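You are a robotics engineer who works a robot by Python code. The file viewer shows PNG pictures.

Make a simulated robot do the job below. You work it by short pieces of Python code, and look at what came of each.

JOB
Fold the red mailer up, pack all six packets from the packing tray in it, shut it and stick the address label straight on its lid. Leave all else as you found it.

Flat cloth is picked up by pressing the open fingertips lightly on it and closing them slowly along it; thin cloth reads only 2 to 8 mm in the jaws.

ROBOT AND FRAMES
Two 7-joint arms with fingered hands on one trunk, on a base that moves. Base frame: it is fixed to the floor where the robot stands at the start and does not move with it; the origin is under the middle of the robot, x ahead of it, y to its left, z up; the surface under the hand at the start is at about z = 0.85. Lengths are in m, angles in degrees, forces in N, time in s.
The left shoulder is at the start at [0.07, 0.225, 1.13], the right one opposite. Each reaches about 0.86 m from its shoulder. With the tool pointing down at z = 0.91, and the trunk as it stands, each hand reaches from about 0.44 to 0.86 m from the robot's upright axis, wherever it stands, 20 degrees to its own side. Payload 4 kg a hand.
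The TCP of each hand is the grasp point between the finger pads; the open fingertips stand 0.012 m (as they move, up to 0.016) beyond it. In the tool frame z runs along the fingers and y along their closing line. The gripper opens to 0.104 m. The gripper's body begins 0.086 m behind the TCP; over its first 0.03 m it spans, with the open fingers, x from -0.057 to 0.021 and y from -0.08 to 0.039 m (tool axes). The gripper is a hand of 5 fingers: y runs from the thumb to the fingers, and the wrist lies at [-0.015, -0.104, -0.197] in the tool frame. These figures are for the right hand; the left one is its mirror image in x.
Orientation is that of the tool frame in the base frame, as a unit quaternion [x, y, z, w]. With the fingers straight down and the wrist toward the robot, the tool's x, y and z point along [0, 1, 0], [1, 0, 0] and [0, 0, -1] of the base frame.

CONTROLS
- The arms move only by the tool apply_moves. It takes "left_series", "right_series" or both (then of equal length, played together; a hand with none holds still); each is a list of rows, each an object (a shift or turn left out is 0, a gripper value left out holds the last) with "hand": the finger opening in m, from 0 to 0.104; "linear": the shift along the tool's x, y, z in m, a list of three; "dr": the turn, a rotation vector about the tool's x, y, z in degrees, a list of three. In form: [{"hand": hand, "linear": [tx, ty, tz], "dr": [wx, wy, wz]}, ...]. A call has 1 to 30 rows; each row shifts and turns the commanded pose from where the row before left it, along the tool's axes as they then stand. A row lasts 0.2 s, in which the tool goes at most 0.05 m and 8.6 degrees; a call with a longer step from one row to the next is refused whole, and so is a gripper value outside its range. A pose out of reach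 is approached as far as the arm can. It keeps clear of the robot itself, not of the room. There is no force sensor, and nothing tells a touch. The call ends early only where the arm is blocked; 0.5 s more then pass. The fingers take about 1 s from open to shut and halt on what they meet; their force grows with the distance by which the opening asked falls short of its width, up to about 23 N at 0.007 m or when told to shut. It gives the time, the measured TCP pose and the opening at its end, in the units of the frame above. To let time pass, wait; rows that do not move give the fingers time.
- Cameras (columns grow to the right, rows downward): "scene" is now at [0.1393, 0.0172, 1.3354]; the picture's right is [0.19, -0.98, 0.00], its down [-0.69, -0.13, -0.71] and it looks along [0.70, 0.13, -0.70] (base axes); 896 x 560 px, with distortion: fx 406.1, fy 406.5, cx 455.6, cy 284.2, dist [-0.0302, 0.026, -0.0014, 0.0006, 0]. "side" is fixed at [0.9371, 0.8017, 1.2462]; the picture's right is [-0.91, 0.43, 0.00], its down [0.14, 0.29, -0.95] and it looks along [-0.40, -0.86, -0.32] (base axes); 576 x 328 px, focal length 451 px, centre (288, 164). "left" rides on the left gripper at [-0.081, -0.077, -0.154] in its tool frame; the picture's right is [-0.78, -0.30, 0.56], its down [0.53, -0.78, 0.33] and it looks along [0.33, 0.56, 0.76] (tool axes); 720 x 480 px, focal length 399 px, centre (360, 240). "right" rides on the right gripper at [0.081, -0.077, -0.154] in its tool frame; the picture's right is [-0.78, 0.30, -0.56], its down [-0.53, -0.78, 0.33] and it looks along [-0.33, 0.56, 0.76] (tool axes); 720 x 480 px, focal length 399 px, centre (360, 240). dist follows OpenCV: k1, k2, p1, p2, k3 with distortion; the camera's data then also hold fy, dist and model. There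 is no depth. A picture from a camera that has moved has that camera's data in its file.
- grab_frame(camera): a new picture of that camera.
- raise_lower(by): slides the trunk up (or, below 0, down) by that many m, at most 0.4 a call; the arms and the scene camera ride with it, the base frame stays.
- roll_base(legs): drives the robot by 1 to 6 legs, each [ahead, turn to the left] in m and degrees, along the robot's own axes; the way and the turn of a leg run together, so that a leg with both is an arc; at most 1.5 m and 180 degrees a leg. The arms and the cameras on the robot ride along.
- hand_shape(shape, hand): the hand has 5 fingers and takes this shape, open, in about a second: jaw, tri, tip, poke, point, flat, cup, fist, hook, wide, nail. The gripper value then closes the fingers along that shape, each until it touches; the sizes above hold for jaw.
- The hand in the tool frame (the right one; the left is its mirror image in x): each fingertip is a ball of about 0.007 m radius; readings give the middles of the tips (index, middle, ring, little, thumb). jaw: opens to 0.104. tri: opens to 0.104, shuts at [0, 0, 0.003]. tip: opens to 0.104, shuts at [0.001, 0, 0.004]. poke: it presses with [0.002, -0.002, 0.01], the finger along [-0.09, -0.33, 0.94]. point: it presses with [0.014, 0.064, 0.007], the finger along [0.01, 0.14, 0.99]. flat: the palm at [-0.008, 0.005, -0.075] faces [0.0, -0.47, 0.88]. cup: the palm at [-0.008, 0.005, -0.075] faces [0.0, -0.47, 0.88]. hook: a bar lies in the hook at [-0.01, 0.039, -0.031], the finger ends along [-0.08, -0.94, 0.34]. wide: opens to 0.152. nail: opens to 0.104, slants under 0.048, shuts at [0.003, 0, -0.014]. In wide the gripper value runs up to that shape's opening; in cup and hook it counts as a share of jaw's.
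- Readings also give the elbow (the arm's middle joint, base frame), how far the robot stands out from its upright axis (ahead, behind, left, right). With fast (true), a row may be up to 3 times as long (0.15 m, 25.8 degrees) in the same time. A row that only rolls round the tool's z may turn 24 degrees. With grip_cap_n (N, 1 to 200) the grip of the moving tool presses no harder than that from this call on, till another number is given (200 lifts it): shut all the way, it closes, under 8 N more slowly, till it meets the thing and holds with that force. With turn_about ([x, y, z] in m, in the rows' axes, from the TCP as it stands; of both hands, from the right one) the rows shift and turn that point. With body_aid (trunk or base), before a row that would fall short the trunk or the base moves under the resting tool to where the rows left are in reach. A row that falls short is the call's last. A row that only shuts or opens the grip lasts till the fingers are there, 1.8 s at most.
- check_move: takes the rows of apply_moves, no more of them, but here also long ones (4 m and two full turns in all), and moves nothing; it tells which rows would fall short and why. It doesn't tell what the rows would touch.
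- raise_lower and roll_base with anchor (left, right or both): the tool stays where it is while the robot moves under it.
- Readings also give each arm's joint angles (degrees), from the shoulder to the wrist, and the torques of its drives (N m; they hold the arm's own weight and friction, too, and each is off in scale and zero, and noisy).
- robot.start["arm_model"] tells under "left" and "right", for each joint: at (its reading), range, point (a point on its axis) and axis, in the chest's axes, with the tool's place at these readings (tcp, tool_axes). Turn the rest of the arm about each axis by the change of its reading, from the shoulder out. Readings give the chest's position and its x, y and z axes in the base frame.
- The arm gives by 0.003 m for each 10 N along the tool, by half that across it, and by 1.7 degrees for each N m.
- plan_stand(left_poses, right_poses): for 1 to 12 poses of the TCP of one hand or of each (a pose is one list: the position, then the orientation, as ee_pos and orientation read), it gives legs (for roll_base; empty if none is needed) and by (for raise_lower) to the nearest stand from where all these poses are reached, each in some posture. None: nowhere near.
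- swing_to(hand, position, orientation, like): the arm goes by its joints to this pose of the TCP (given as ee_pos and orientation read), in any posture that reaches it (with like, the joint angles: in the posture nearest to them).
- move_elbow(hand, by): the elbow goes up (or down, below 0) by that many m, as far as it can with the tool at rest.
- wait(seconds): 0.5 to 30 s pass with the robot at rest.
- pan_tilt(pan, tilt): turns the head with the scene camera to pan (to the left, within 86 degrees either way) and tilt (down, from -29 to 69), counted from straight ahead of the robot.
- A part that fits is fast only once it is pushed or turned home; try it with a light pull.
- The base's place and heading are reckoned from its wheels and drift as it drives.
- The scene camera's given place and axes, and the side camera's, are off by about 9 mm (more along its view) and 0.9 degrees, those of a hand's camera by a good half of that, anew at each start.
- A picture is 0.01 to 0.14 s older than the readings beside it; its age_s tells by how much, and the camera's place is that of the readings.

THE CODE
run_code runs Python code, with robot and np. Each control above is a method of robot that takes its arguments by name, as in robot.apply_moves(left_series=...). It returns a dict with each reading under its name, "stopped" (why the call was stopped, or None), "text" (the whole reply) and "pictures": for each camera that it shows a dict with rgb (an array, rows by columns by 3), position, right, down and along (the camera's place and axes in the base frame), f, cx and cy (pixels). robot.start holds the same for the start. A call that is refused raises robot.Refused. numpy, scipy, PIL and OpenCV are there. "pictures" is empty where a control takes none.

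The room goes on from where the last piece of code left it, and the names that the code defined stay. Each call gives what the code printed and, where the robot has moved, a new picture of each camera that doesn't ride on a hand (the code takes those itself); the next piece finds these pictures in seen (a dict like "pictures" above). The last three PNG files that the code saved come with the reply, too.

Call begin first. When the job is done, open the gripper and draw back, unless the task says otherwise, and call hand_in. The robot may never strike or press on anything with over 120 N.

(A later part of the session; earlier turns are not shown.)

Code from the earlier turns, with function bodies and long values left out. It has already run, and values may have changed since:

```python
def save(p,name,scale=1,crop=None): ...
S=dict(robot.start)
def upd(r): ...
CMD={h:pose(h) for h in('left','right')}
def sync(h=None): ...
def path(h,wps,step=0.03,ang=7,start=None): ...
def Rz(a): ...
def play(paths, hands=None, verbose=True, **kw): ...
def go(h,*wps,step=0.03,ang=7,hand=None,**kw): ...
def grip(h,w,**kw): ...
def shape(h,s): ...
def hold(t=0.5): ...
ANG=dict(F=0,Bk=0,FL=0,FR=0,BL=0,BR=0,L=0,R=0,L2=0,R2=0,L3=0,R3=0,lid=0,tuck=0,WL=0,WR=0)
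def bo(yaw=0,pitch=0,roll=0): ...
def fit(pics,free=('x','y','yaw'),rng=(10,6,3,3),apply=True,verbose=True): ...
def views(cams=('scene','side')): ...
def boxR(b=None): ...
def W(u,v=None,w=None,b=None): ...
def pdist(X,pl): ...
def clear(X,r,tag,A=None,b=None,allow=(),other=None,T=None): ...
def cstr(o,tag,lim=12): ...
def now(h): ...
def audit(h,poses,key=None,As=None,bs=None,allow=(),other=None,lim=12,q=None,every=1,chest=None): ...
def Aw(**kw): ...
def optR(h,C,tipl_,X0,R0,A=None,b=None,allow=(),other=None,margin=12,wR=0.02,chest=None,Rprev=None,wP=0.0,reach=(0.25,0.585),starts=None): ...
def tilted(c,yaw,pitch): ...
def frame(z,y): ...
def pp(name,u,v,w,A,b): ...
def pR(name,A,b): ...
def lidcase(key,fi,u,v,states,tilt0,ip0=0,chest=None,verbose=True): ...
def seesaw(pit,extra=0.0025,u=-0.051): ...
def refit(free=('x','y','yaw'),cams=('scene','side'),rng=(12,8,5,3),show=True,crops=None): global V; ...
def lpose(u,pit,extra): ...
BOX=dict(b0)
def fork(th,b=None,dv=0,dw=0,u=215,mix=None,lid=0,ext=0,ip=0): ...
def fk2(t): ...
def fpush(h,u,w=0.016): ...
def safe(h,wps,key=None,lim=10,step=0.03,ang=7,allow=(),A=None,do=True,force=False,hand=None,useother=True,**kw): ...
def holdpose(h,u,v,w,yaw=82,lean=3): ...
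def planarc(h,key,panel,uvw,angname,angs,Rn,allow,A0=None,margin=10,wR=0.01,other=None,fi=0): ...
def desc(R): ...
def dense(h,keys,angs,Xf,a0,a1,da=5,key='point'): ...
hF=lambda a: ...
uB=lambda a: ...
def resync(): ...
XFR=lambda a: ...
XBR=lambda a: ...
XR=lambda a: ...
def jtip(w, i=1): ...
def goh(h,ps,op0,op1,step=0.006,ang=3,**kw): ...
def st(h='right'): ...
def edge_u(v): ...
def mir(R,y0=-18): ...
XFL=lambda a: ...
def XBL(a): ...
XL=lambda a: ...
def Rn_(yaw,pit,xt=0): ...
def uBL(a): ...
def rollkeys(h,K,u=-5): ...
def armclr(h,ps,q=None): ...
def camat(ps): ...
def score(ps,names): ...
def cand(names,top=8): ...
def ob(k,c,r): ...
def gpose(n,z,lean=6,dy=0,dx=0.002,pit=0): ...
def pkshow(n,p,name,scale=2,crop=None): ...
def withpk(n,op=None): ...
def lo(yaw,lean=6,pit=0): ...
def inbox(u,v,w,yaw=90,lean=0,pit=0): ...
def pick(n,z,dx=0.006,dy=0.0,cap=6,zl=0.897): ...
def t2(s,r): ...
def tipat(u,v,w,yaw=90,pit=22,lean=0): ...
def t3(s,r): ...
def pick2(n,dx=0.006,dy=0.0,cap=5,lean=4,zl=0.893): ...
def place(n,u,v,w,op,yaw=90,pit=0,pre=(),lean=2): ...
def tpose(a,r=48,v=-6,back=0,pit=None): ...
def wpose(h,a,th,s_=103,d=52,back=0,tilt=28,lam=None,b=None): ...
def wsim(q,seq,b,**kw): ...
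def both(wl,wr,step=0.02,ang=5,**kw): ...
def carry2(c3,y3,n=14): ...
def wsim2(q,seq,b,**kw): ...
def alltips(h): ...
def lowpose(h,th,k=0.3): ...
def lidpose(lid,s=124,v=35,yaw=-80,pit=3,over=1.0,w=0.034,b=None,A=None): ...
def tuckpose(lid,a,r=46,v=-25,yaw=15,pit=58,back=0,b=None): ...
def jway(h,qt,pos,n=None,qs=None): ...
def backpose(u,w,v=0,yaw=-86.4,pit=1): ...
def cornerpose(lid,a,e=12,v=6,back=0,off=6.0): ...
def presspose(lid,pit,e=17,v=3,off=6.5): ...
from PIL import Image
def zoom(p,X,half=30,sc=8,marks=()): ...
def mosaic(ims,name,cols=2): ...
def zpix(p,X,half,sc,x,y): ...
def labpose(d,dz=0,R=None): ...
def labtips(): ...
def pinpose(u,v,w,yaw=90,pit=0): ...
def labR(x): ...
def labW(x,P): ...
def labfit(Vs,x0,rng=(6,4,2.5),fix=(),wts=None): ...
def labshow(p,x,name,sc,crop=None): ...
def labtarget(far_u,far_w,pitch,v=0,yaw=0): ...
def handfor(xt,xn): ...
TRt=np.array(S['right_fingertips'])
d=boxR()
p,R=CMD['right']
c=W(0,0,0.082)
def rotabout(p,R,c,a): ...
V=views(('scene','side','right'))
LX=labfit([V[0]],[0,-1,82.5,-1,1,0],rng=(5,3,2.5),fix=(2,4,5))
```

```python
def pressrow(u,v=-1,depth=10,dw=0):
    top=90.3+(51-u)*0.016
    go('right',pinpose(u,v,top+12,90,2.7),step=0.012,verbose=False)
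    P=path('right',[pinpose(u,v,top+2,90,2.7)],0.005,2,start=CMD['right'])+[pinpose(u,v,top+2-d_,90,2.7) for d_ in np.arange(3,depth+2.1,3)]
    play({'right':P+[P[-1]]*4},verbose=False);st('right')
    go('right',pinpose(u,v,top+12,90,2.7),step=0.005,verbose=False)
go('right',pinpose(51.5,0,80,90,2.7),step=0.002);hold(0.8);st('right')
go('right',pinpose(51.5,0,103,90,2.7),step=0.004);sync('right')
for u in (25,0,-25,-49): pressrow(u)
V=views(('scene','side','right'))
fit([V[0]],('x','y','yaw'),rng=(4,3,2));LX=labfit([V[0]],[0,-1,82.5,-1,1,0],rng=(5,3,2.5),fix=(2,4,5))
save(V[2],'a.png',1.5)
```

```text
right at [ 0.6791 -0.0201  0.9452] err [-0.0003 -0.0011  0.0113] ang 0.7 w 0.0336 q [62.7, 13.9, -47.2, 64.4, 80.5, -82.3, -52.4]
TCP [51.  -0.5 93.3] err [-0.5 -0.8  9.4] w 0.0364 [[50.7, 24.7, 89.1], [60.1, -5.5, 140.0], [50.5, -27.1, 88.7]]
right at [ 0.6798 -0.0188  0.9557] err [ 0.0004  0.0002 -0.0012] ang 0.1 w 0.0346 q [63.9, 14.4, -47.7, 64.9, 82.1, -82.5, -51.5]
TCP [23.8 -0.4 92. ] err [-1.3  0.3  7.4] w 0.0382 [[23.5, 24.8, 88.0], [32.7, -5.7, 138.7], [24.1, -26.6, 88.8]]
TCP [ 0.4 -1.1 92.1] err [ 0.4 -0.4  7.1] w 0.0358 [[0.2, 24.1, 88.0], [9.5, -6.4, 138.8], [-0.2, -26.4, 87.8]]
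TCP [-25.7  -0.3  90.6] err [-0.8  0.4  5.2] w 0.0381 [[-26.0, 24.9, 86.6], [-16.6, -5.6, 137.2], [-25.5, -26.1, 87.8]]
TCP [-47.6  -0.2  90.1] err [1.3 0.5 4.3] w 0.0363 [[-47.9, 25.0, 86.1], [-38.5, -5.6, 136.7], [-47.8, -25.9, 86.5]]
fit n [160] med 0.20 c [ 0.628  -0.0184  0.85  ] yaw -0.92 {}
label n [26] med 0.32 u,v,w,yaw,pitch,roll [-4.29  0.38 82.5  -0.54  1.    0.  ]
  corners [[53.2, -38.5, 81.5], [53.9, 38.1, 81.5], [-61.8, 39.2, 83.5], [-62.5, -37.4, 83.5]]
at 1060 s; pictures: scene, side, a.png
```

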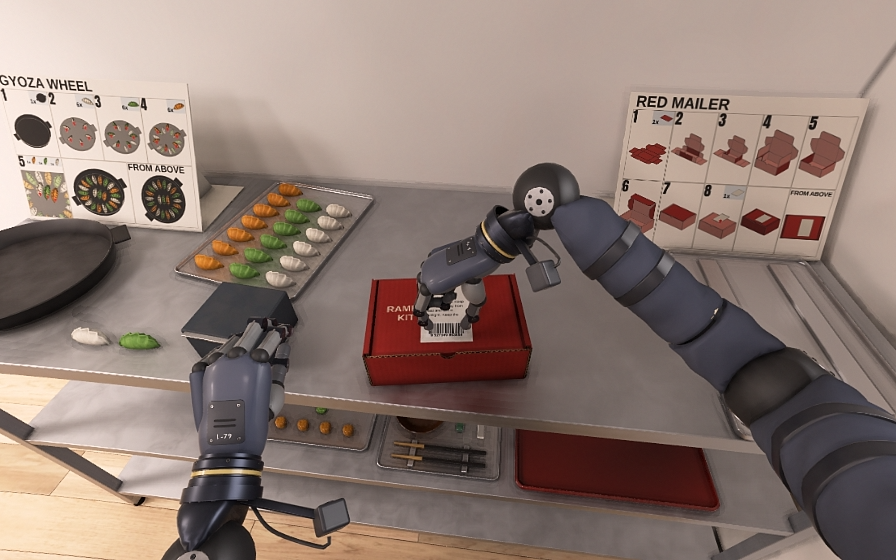

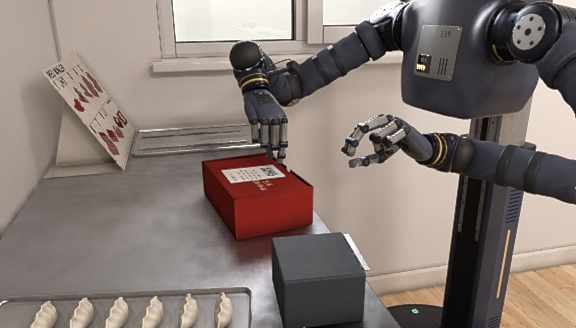

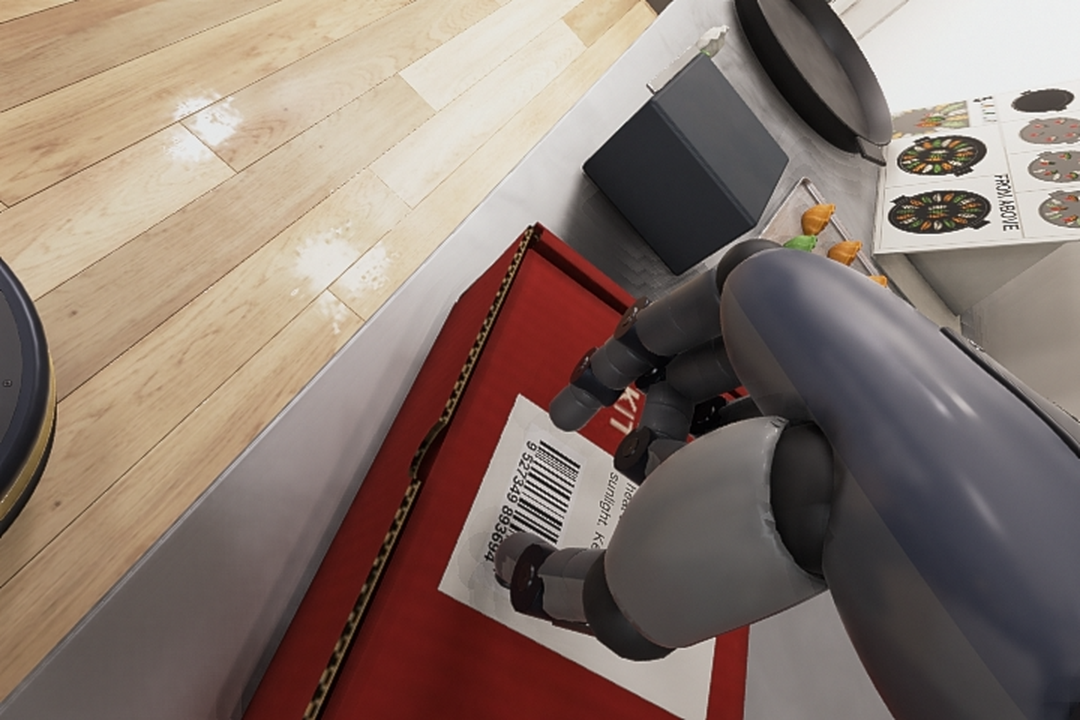

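```python
sync('right')
go('right',pinpose(-30,-1,130,90,2.7),pinpose(55,-20,165,90,2.7),step=0.02)
V=views(('scene','side','right','left'));fit(V,('x','y','yaw'),rng=(5,3,2))
LX=labfit(V[:3],[0,-1,80,-1.4,-1,0],rng=(6,4,2.5))
labshow(V[2],LX,'a.png',1.5);save(V[0],'b.png',5,(350,240,550,400));save(V[1],'c.png',6,(190,130,330,250))
```

```text
right at [ 0.6825 -0.0394  1.0192] err [-0.0002 -0.0004  0.0003] ang 0.1 w 0.0363 q [69.2, 16.1, -45.4, 66.1, 84.8, -88.4, -48.8]
fit n [186, 246, 85, 24] med 0.44 c [ 0.6276 -0.0186  0.85  ] yaw -1.09 {}
label n [63, 61, 63] med 0.46 u,v,w,yaw,pitch,roll [-0.03  0.24 80.02 -1.45 -1.22 -0.81]
  corners [[56.8, -39.5, 81.8], [58.8, 37.1, 80.7], [-56.9, 40.0, 78.3], [-58.8, -36.6, 79.3]]
at 1062 s; pictures: scene, side, a.png, b.png, c.png
```

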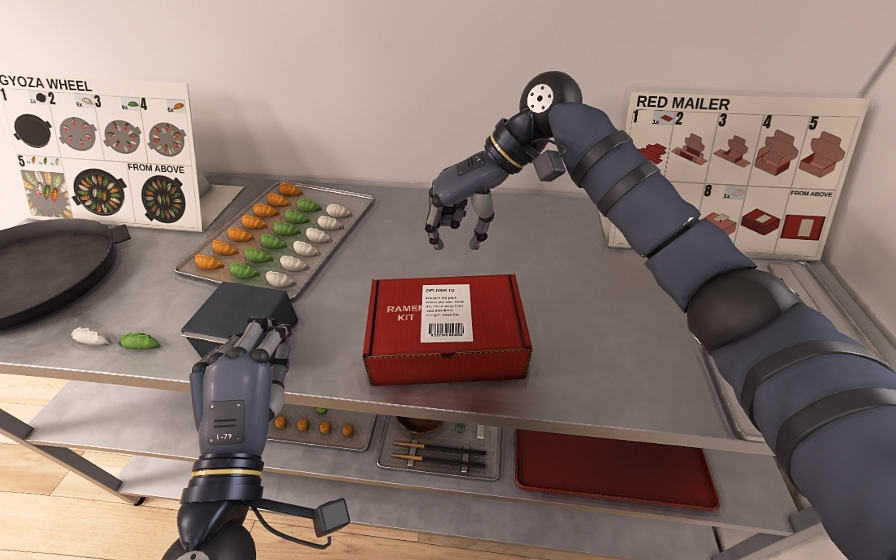

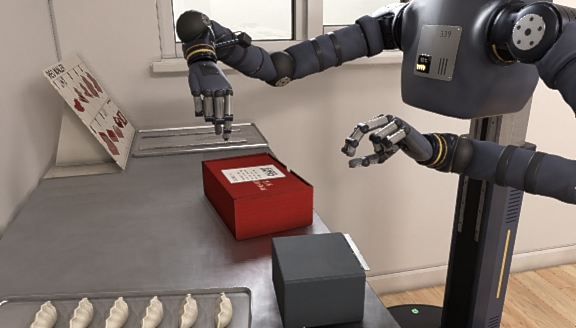

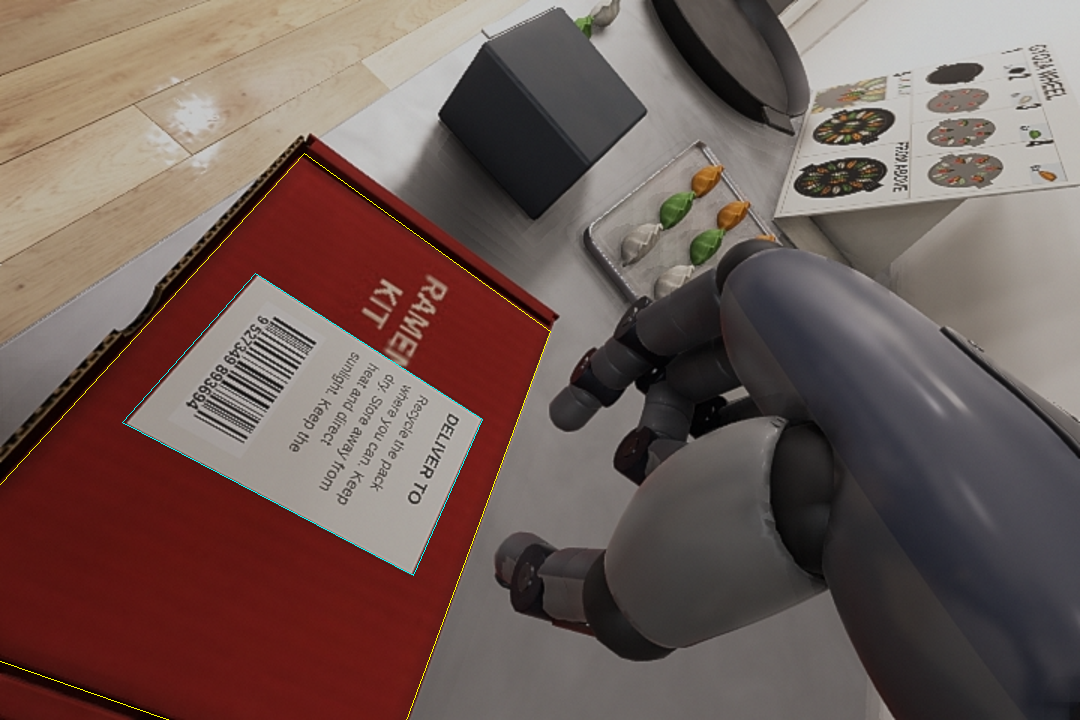

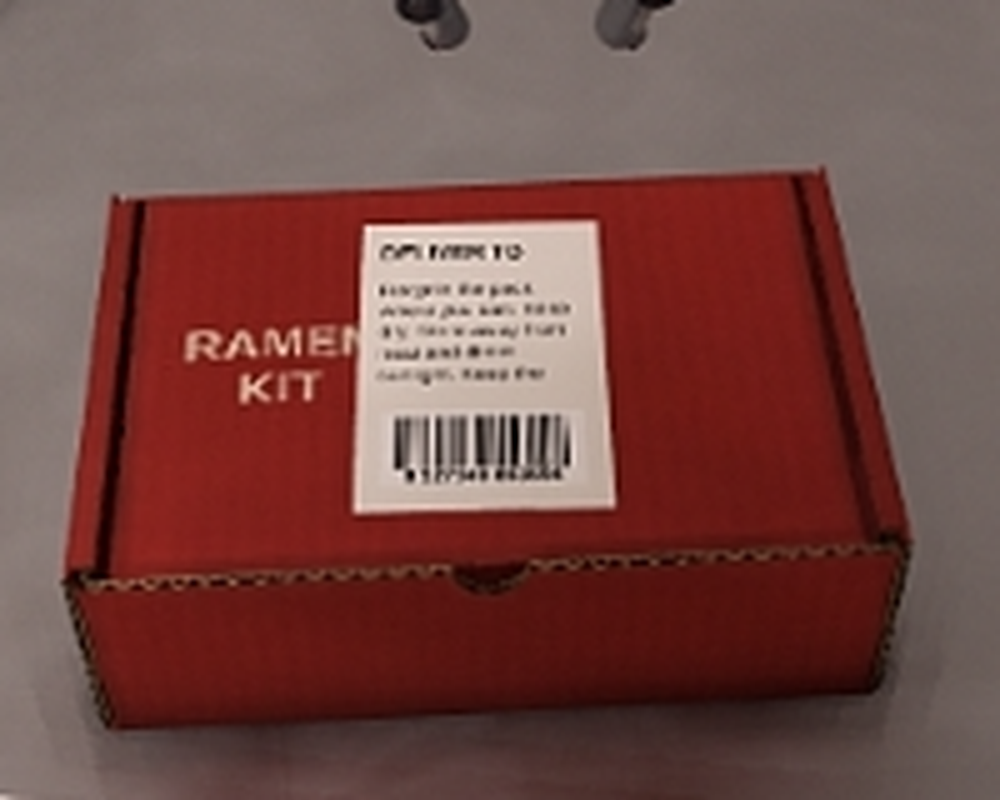

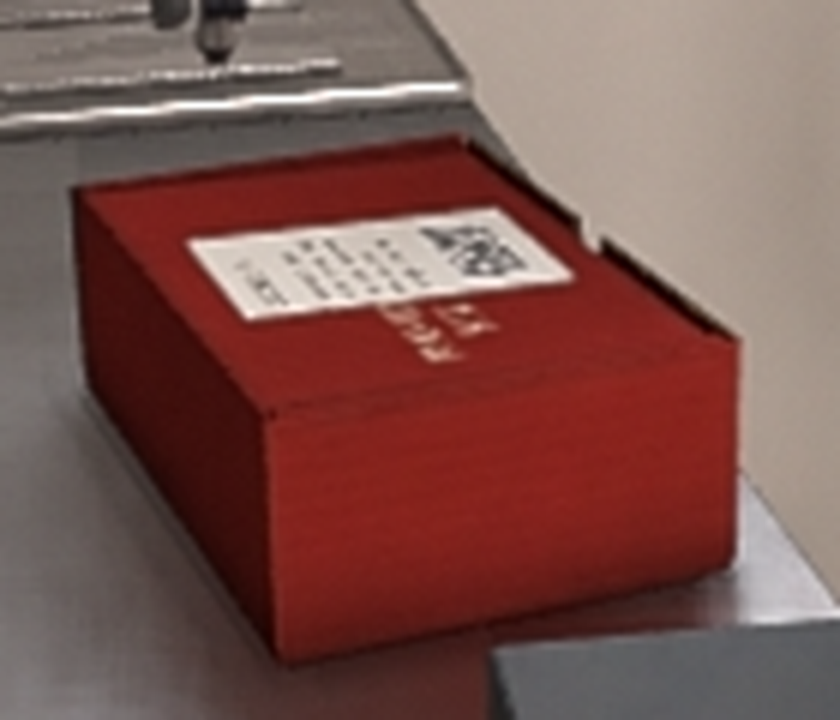

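```python
def pressat(u,v,depth=9,n=5):
    global TRt
    top=89.8-(51-u)*0.022
    go('right',pinpose(u,v,top+14,90,PT),step=0.015,verbose=False)
    P=path('right',[pinpose(u,v,top+2,90,PT)],0.005,2,start=CMD['right'])+[pinpose(u,v,top+2-d_,90,PT) for d_ in np.arange(3,depth+2.1,2)]
    play({'right':P+[P[-1]]*n},verbose=False);st('right')
    go('right',pinpose(u,v,top+14,90,PT),step=0.005,verbose=False)
grip('right',0.05);sync('right');TRt=np.array(S['right_fingertips']);PT=2.0
pressat(51,-1);pressat(-51,1,depth=7)
grip('right',0.008);sync('right');TRt=np.array(S['right_fingertips']);print(TRt[[0,4]])
pressat(0,0,depth=10,n=8)
# light rub
go('right',pinpose(42,-6,104,90,PT),pinpose(42,-6,92,90,PT),step=0.008,verbose=False);go('right',pinpose(42,-6,87,90,PT),step=0.002);st('right')
go('right',pinpose(42,6,87,90,PT),step=0.002);st('right')
go('right',pinpose(42,6,104,90,PT),step=0.005,verbose=False);go('right',pinpose(55,-20,165,90,PT),step=0.02)
V=views(('scene','side','right','left'));fit(V,('x','y','yaw'),rng=(8,5,3,2))
LX=labfit(V[:3],LX,rng=(8,6,4,2.5))
labshow(V[2],LX,'a.png',1.5)
```

```text
right w 0.0488
TCP [52.   1.3 92.8] err [1.3 2.  9. ] w 0.0501 [[52.2, 33.1, 90.2], [60.9, -3.2, 139.6], [52.5, -31.3, 89.4]]
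TCP [-52.6   1.7  89.3] err [-1.2  0.4  5.7] w 0.0504 [[-52.3, 33.5, 86.6], [-43.4, -2.7, 136.1], [-53.0, -31.0, 84.9]]
right w 0.0084
[[ 0.0008  0.0066  0.0035]
 [ 0.0004 -0.0084  0.0013]]
TCP [-1.8  1.3 91.9] err [-2.4  0.5  9.8] w 0.0086 [[-2.4, 11.2, 88.7], [6.8, -4.5, 138.9], [-1.8, -11.3, 88.1]]
right at [ 0.6684 -0.0251  0.9431] err [-0.0017 -0.0005  0.0037] ang 0.5 w 0.0083 q [61.1, 16.3, -47.5, 69.4, 80.8, -82.0, -49.7]
TCP [40.9 -5.8 93.1] err [-1.7 -0.6  3.7] w 0.0083 [[40.4, 4.1, 90.0], [49.7, -11.7, 140.0], [40.9, -18.4, 89.3]]
right at [ 0.6692 -0.0147  0.9422] err [-0.0011 -0.0021  0.0028] ang 0.3 w 0.0076 q [61.5, 14.9, -47.9, 68.5, 80.1, -81.6, -49.2]
TCP [41.5  4.7 92.2] err [-1.1 -2.2  2.8] w 0.0076 [[41.0, 14.5, 89.0], [50.3, -1.1, 139.1], [41.7, -6.2, 88.5]]
right at [ 0.6801 -0.039   1.0207] err [-0.0027 -0.0002  0.0033] ang 0.3 w 0.0092 q [69.3, 16.5, -45.8, 67.0, 84.5, -88.2, -47.6]
fit n [184, 248, 92, 31] med 0.43 c [ 0.6278 -0.0187  0.85  ] yaw -1.03 {}
label n [63, 61, 63] med 0.37 u,v,w,yaw,pitch,roll [ 0.14 -1.   79.4  -1.48 -1.21  0.01]
  corners [[57.0, -40.8, 80.6], [58.9, 35.8, 80.6], [-56.7, 38.8, 78.2], [-58.7, -37.8, 78.2]]
at 1089 s; pictures: scene, side, a.png
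```

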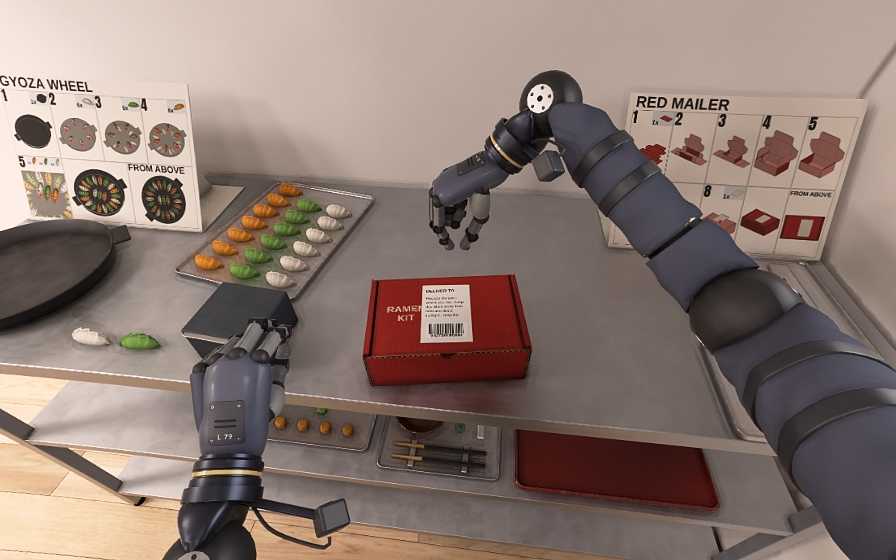

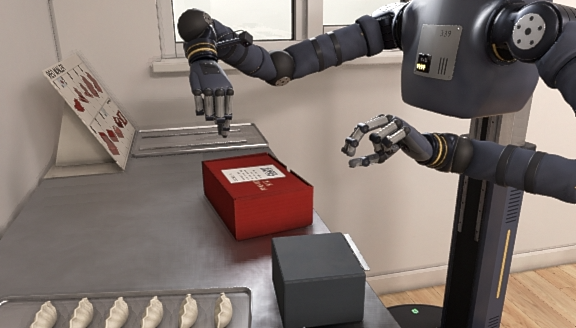

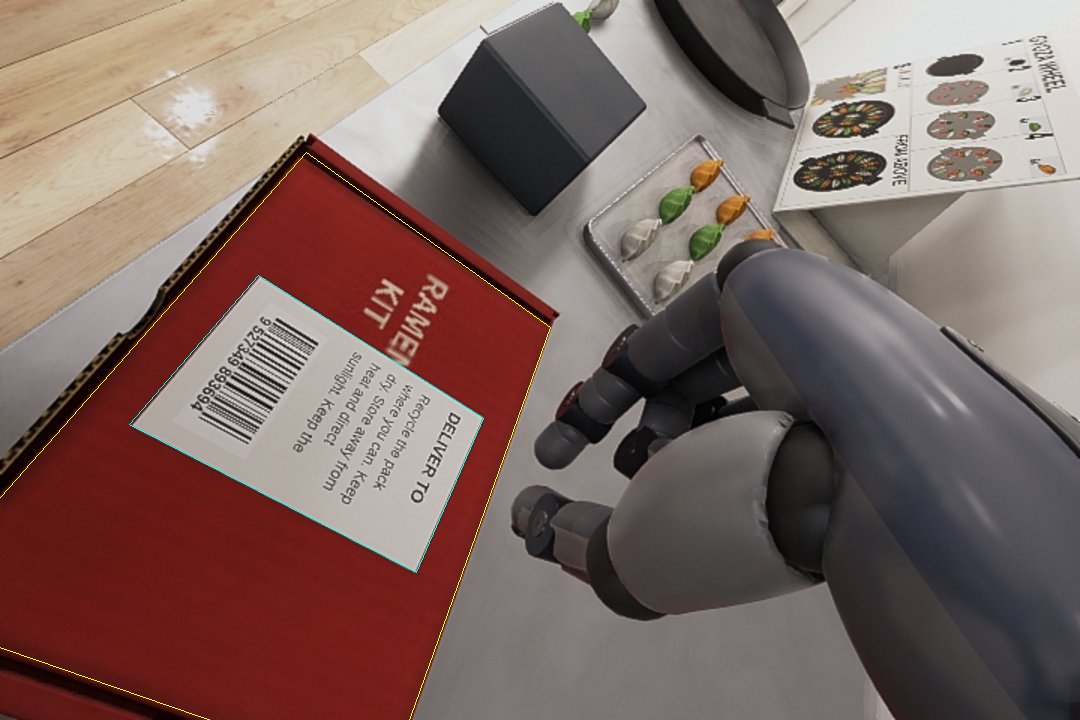

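```python
resync()
safe('right',[(W(0.0,-0.17,0.19),bo(70,15)),(W(-0.06,-0.23,0.19),bo(55,30))],None,lim=15,step=0.03)
safe('left',[(W(-0.07,0.24,0.20),bo(-25,55))],None,lim=15,step=0.02,ang=5)
for h in('left','right'): shape(h,'jaw');grip(h,0.104,grip_cap_n=200)
hold(8.0)
V=views(('scene','side'));fit(V,('x','y','yaw'),rng=(5,3,2));LX=labfit(V,LX,rng=(5,4,2.5))
for h in('left','right'):
    X,r,tag=now(h)[:3];print(h,cstr(clear(X,r,tag,ANG,BOX,(),None),tag,120))
s0=robot.start['pictures']
M=Image.new('RGB',(1152,1312));M.paste(Image.fromarray(s0['side']['rgb']).resize((1152,656)),(0,0));M.paste(Image.fromarray(V[1]['rgb']).resize((1152,656)),(0,656));M.save('a.png')
M=Image.new('RGB',(896,1120));M.paste(Image.fromarray(s0['scene']['rgb']),(0,0));M.paste(Image.fromarray(V[0]['rgb']),(0,560));M.save('b.png')
```

```text
right clear:  
right at [ 0.5659 -0.2468  1.0383] err [ 0.0022  0.0008 -0.0017] ang 0.4 w 0.0092 q [11.8, 61.2, -0.8, 115.8, 102.0, -53.4, -33.9]
left clear:  
left at [0.561  0.2232 1.0487] err [-0.0012  0.0007 -0.0013] ang 0.2 w 0.0098 q [18.7, 85.2, -45.7, 135.6, -55.2, -30.1, 124.9]
left w 0.098
right w 0.0989
fit n [185, 249] med 0.46 c [ 0.6275 -0.0187  0.85  ] yaw -1.14 {}
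label n [63, 61] med 0.24 u,v,w,yaw,pitch,roll [-0.51 -0.6  80.27 -1.61 -1.17 -0.38]
  corners [[56.2, -40.5, 81.7], [58.4, 36.1, 81.2], [-57.2, 39.3, 78.8], [-59.4, -37.3, 79.3]]
left printer/thb:64
right sill/arm:58
at 1106 s; pictures: scene, side, a.png, b.png
```

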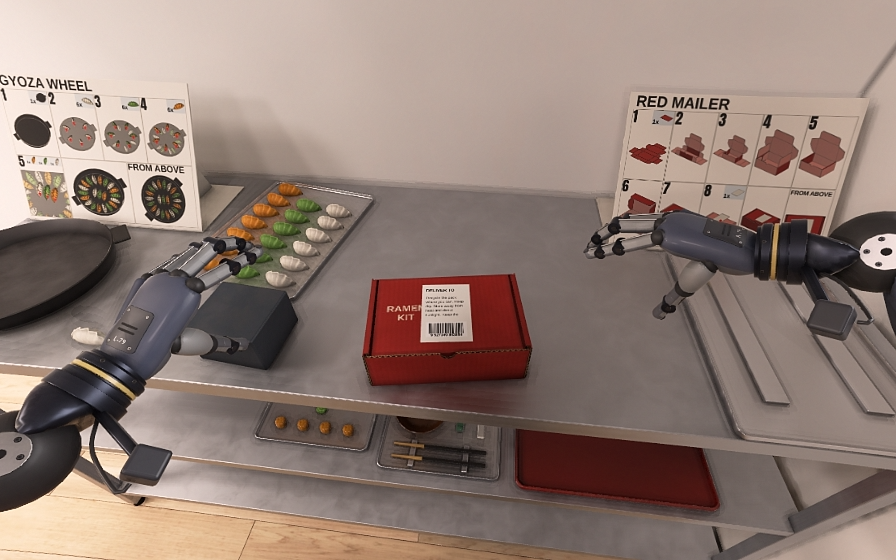

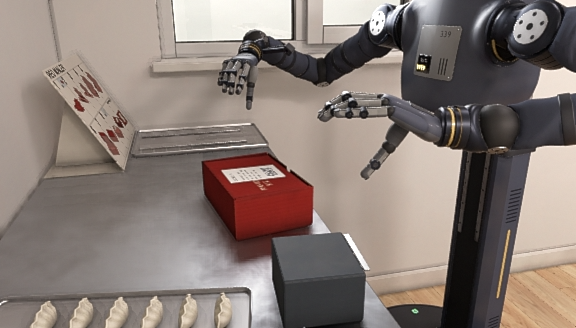

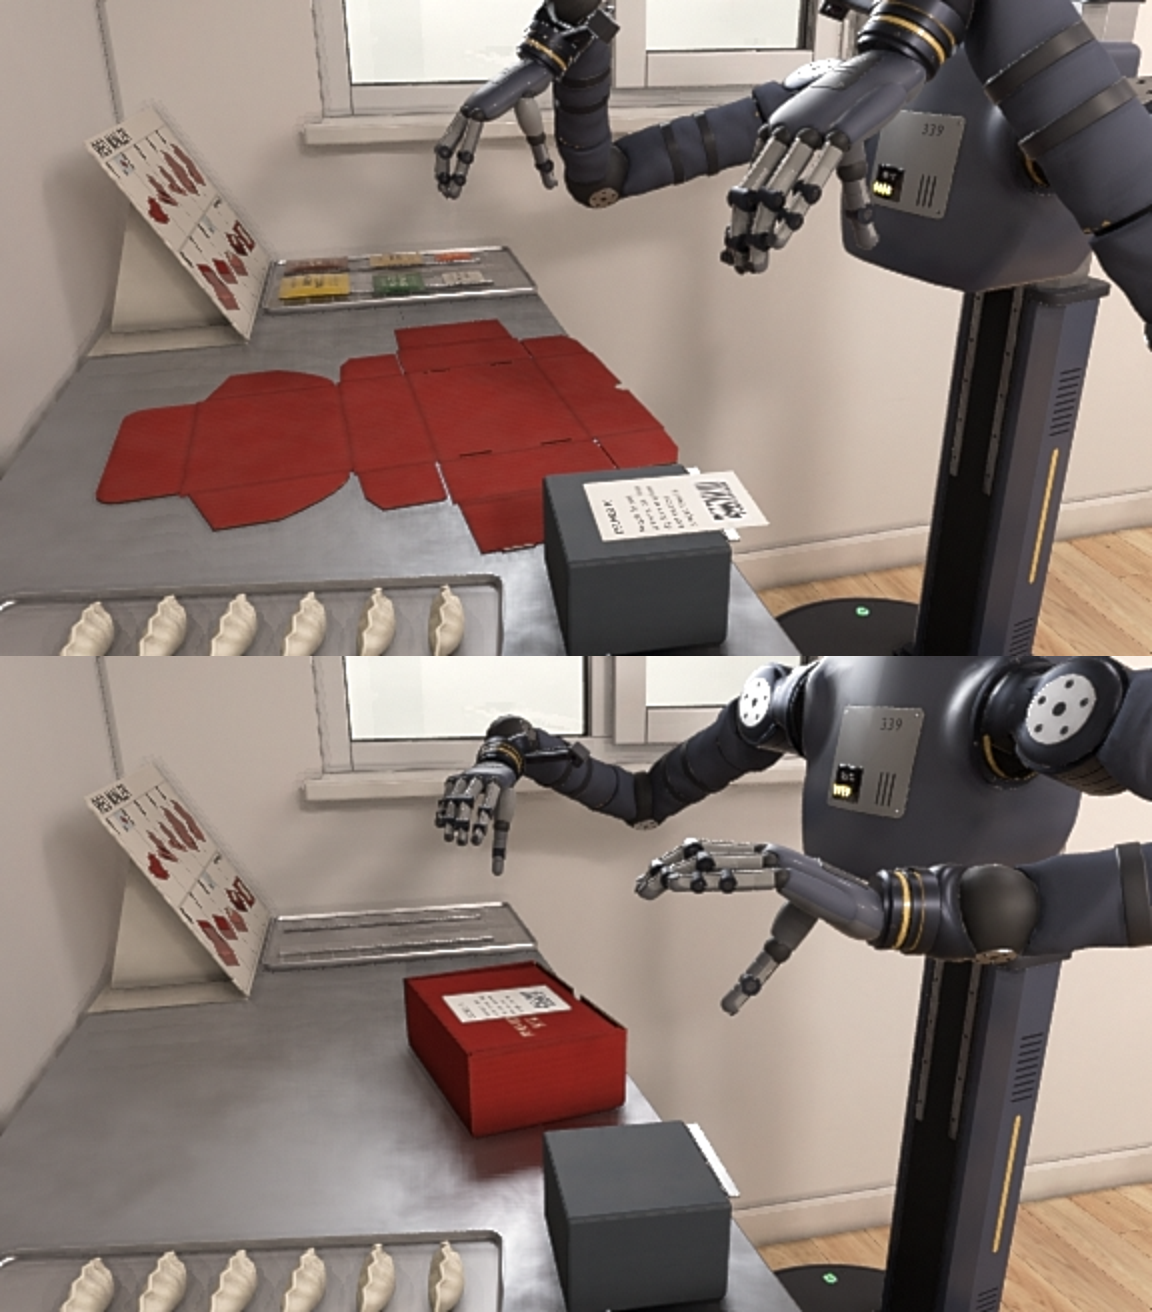

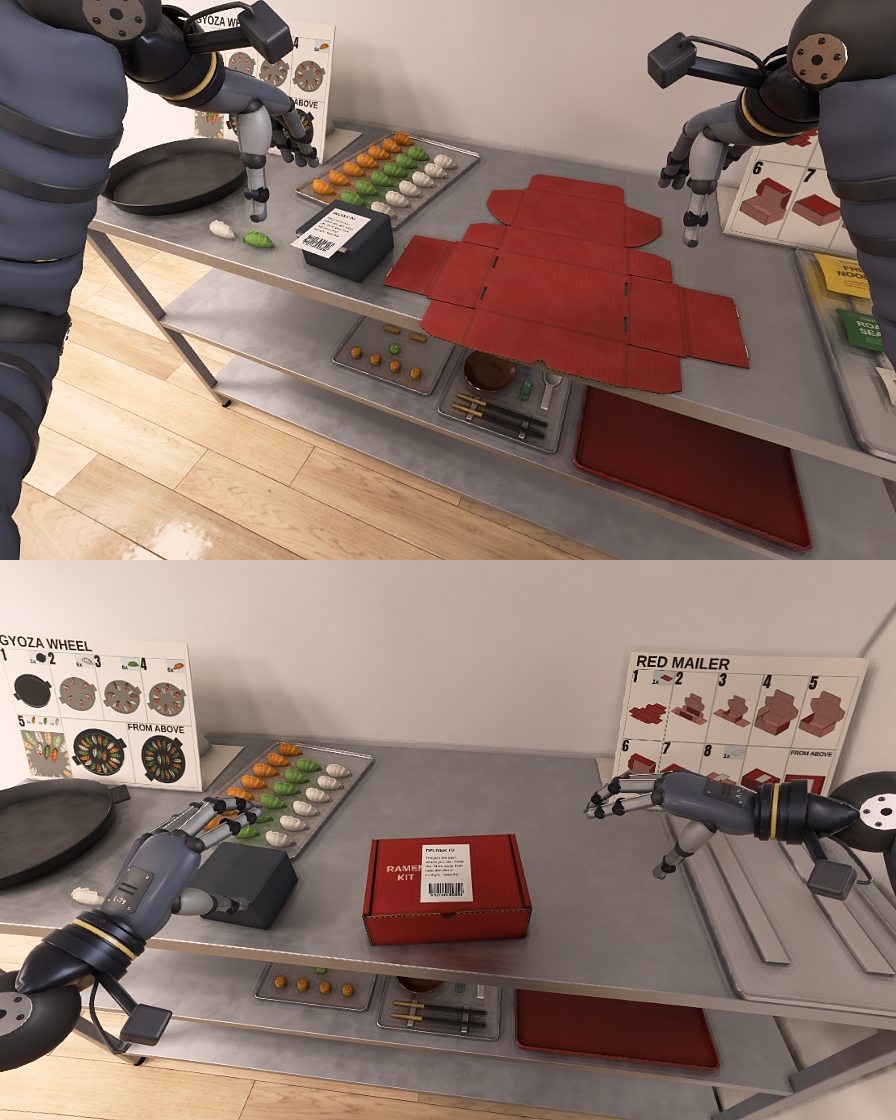

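Request:
hand_in()

```text
Handed in.
```

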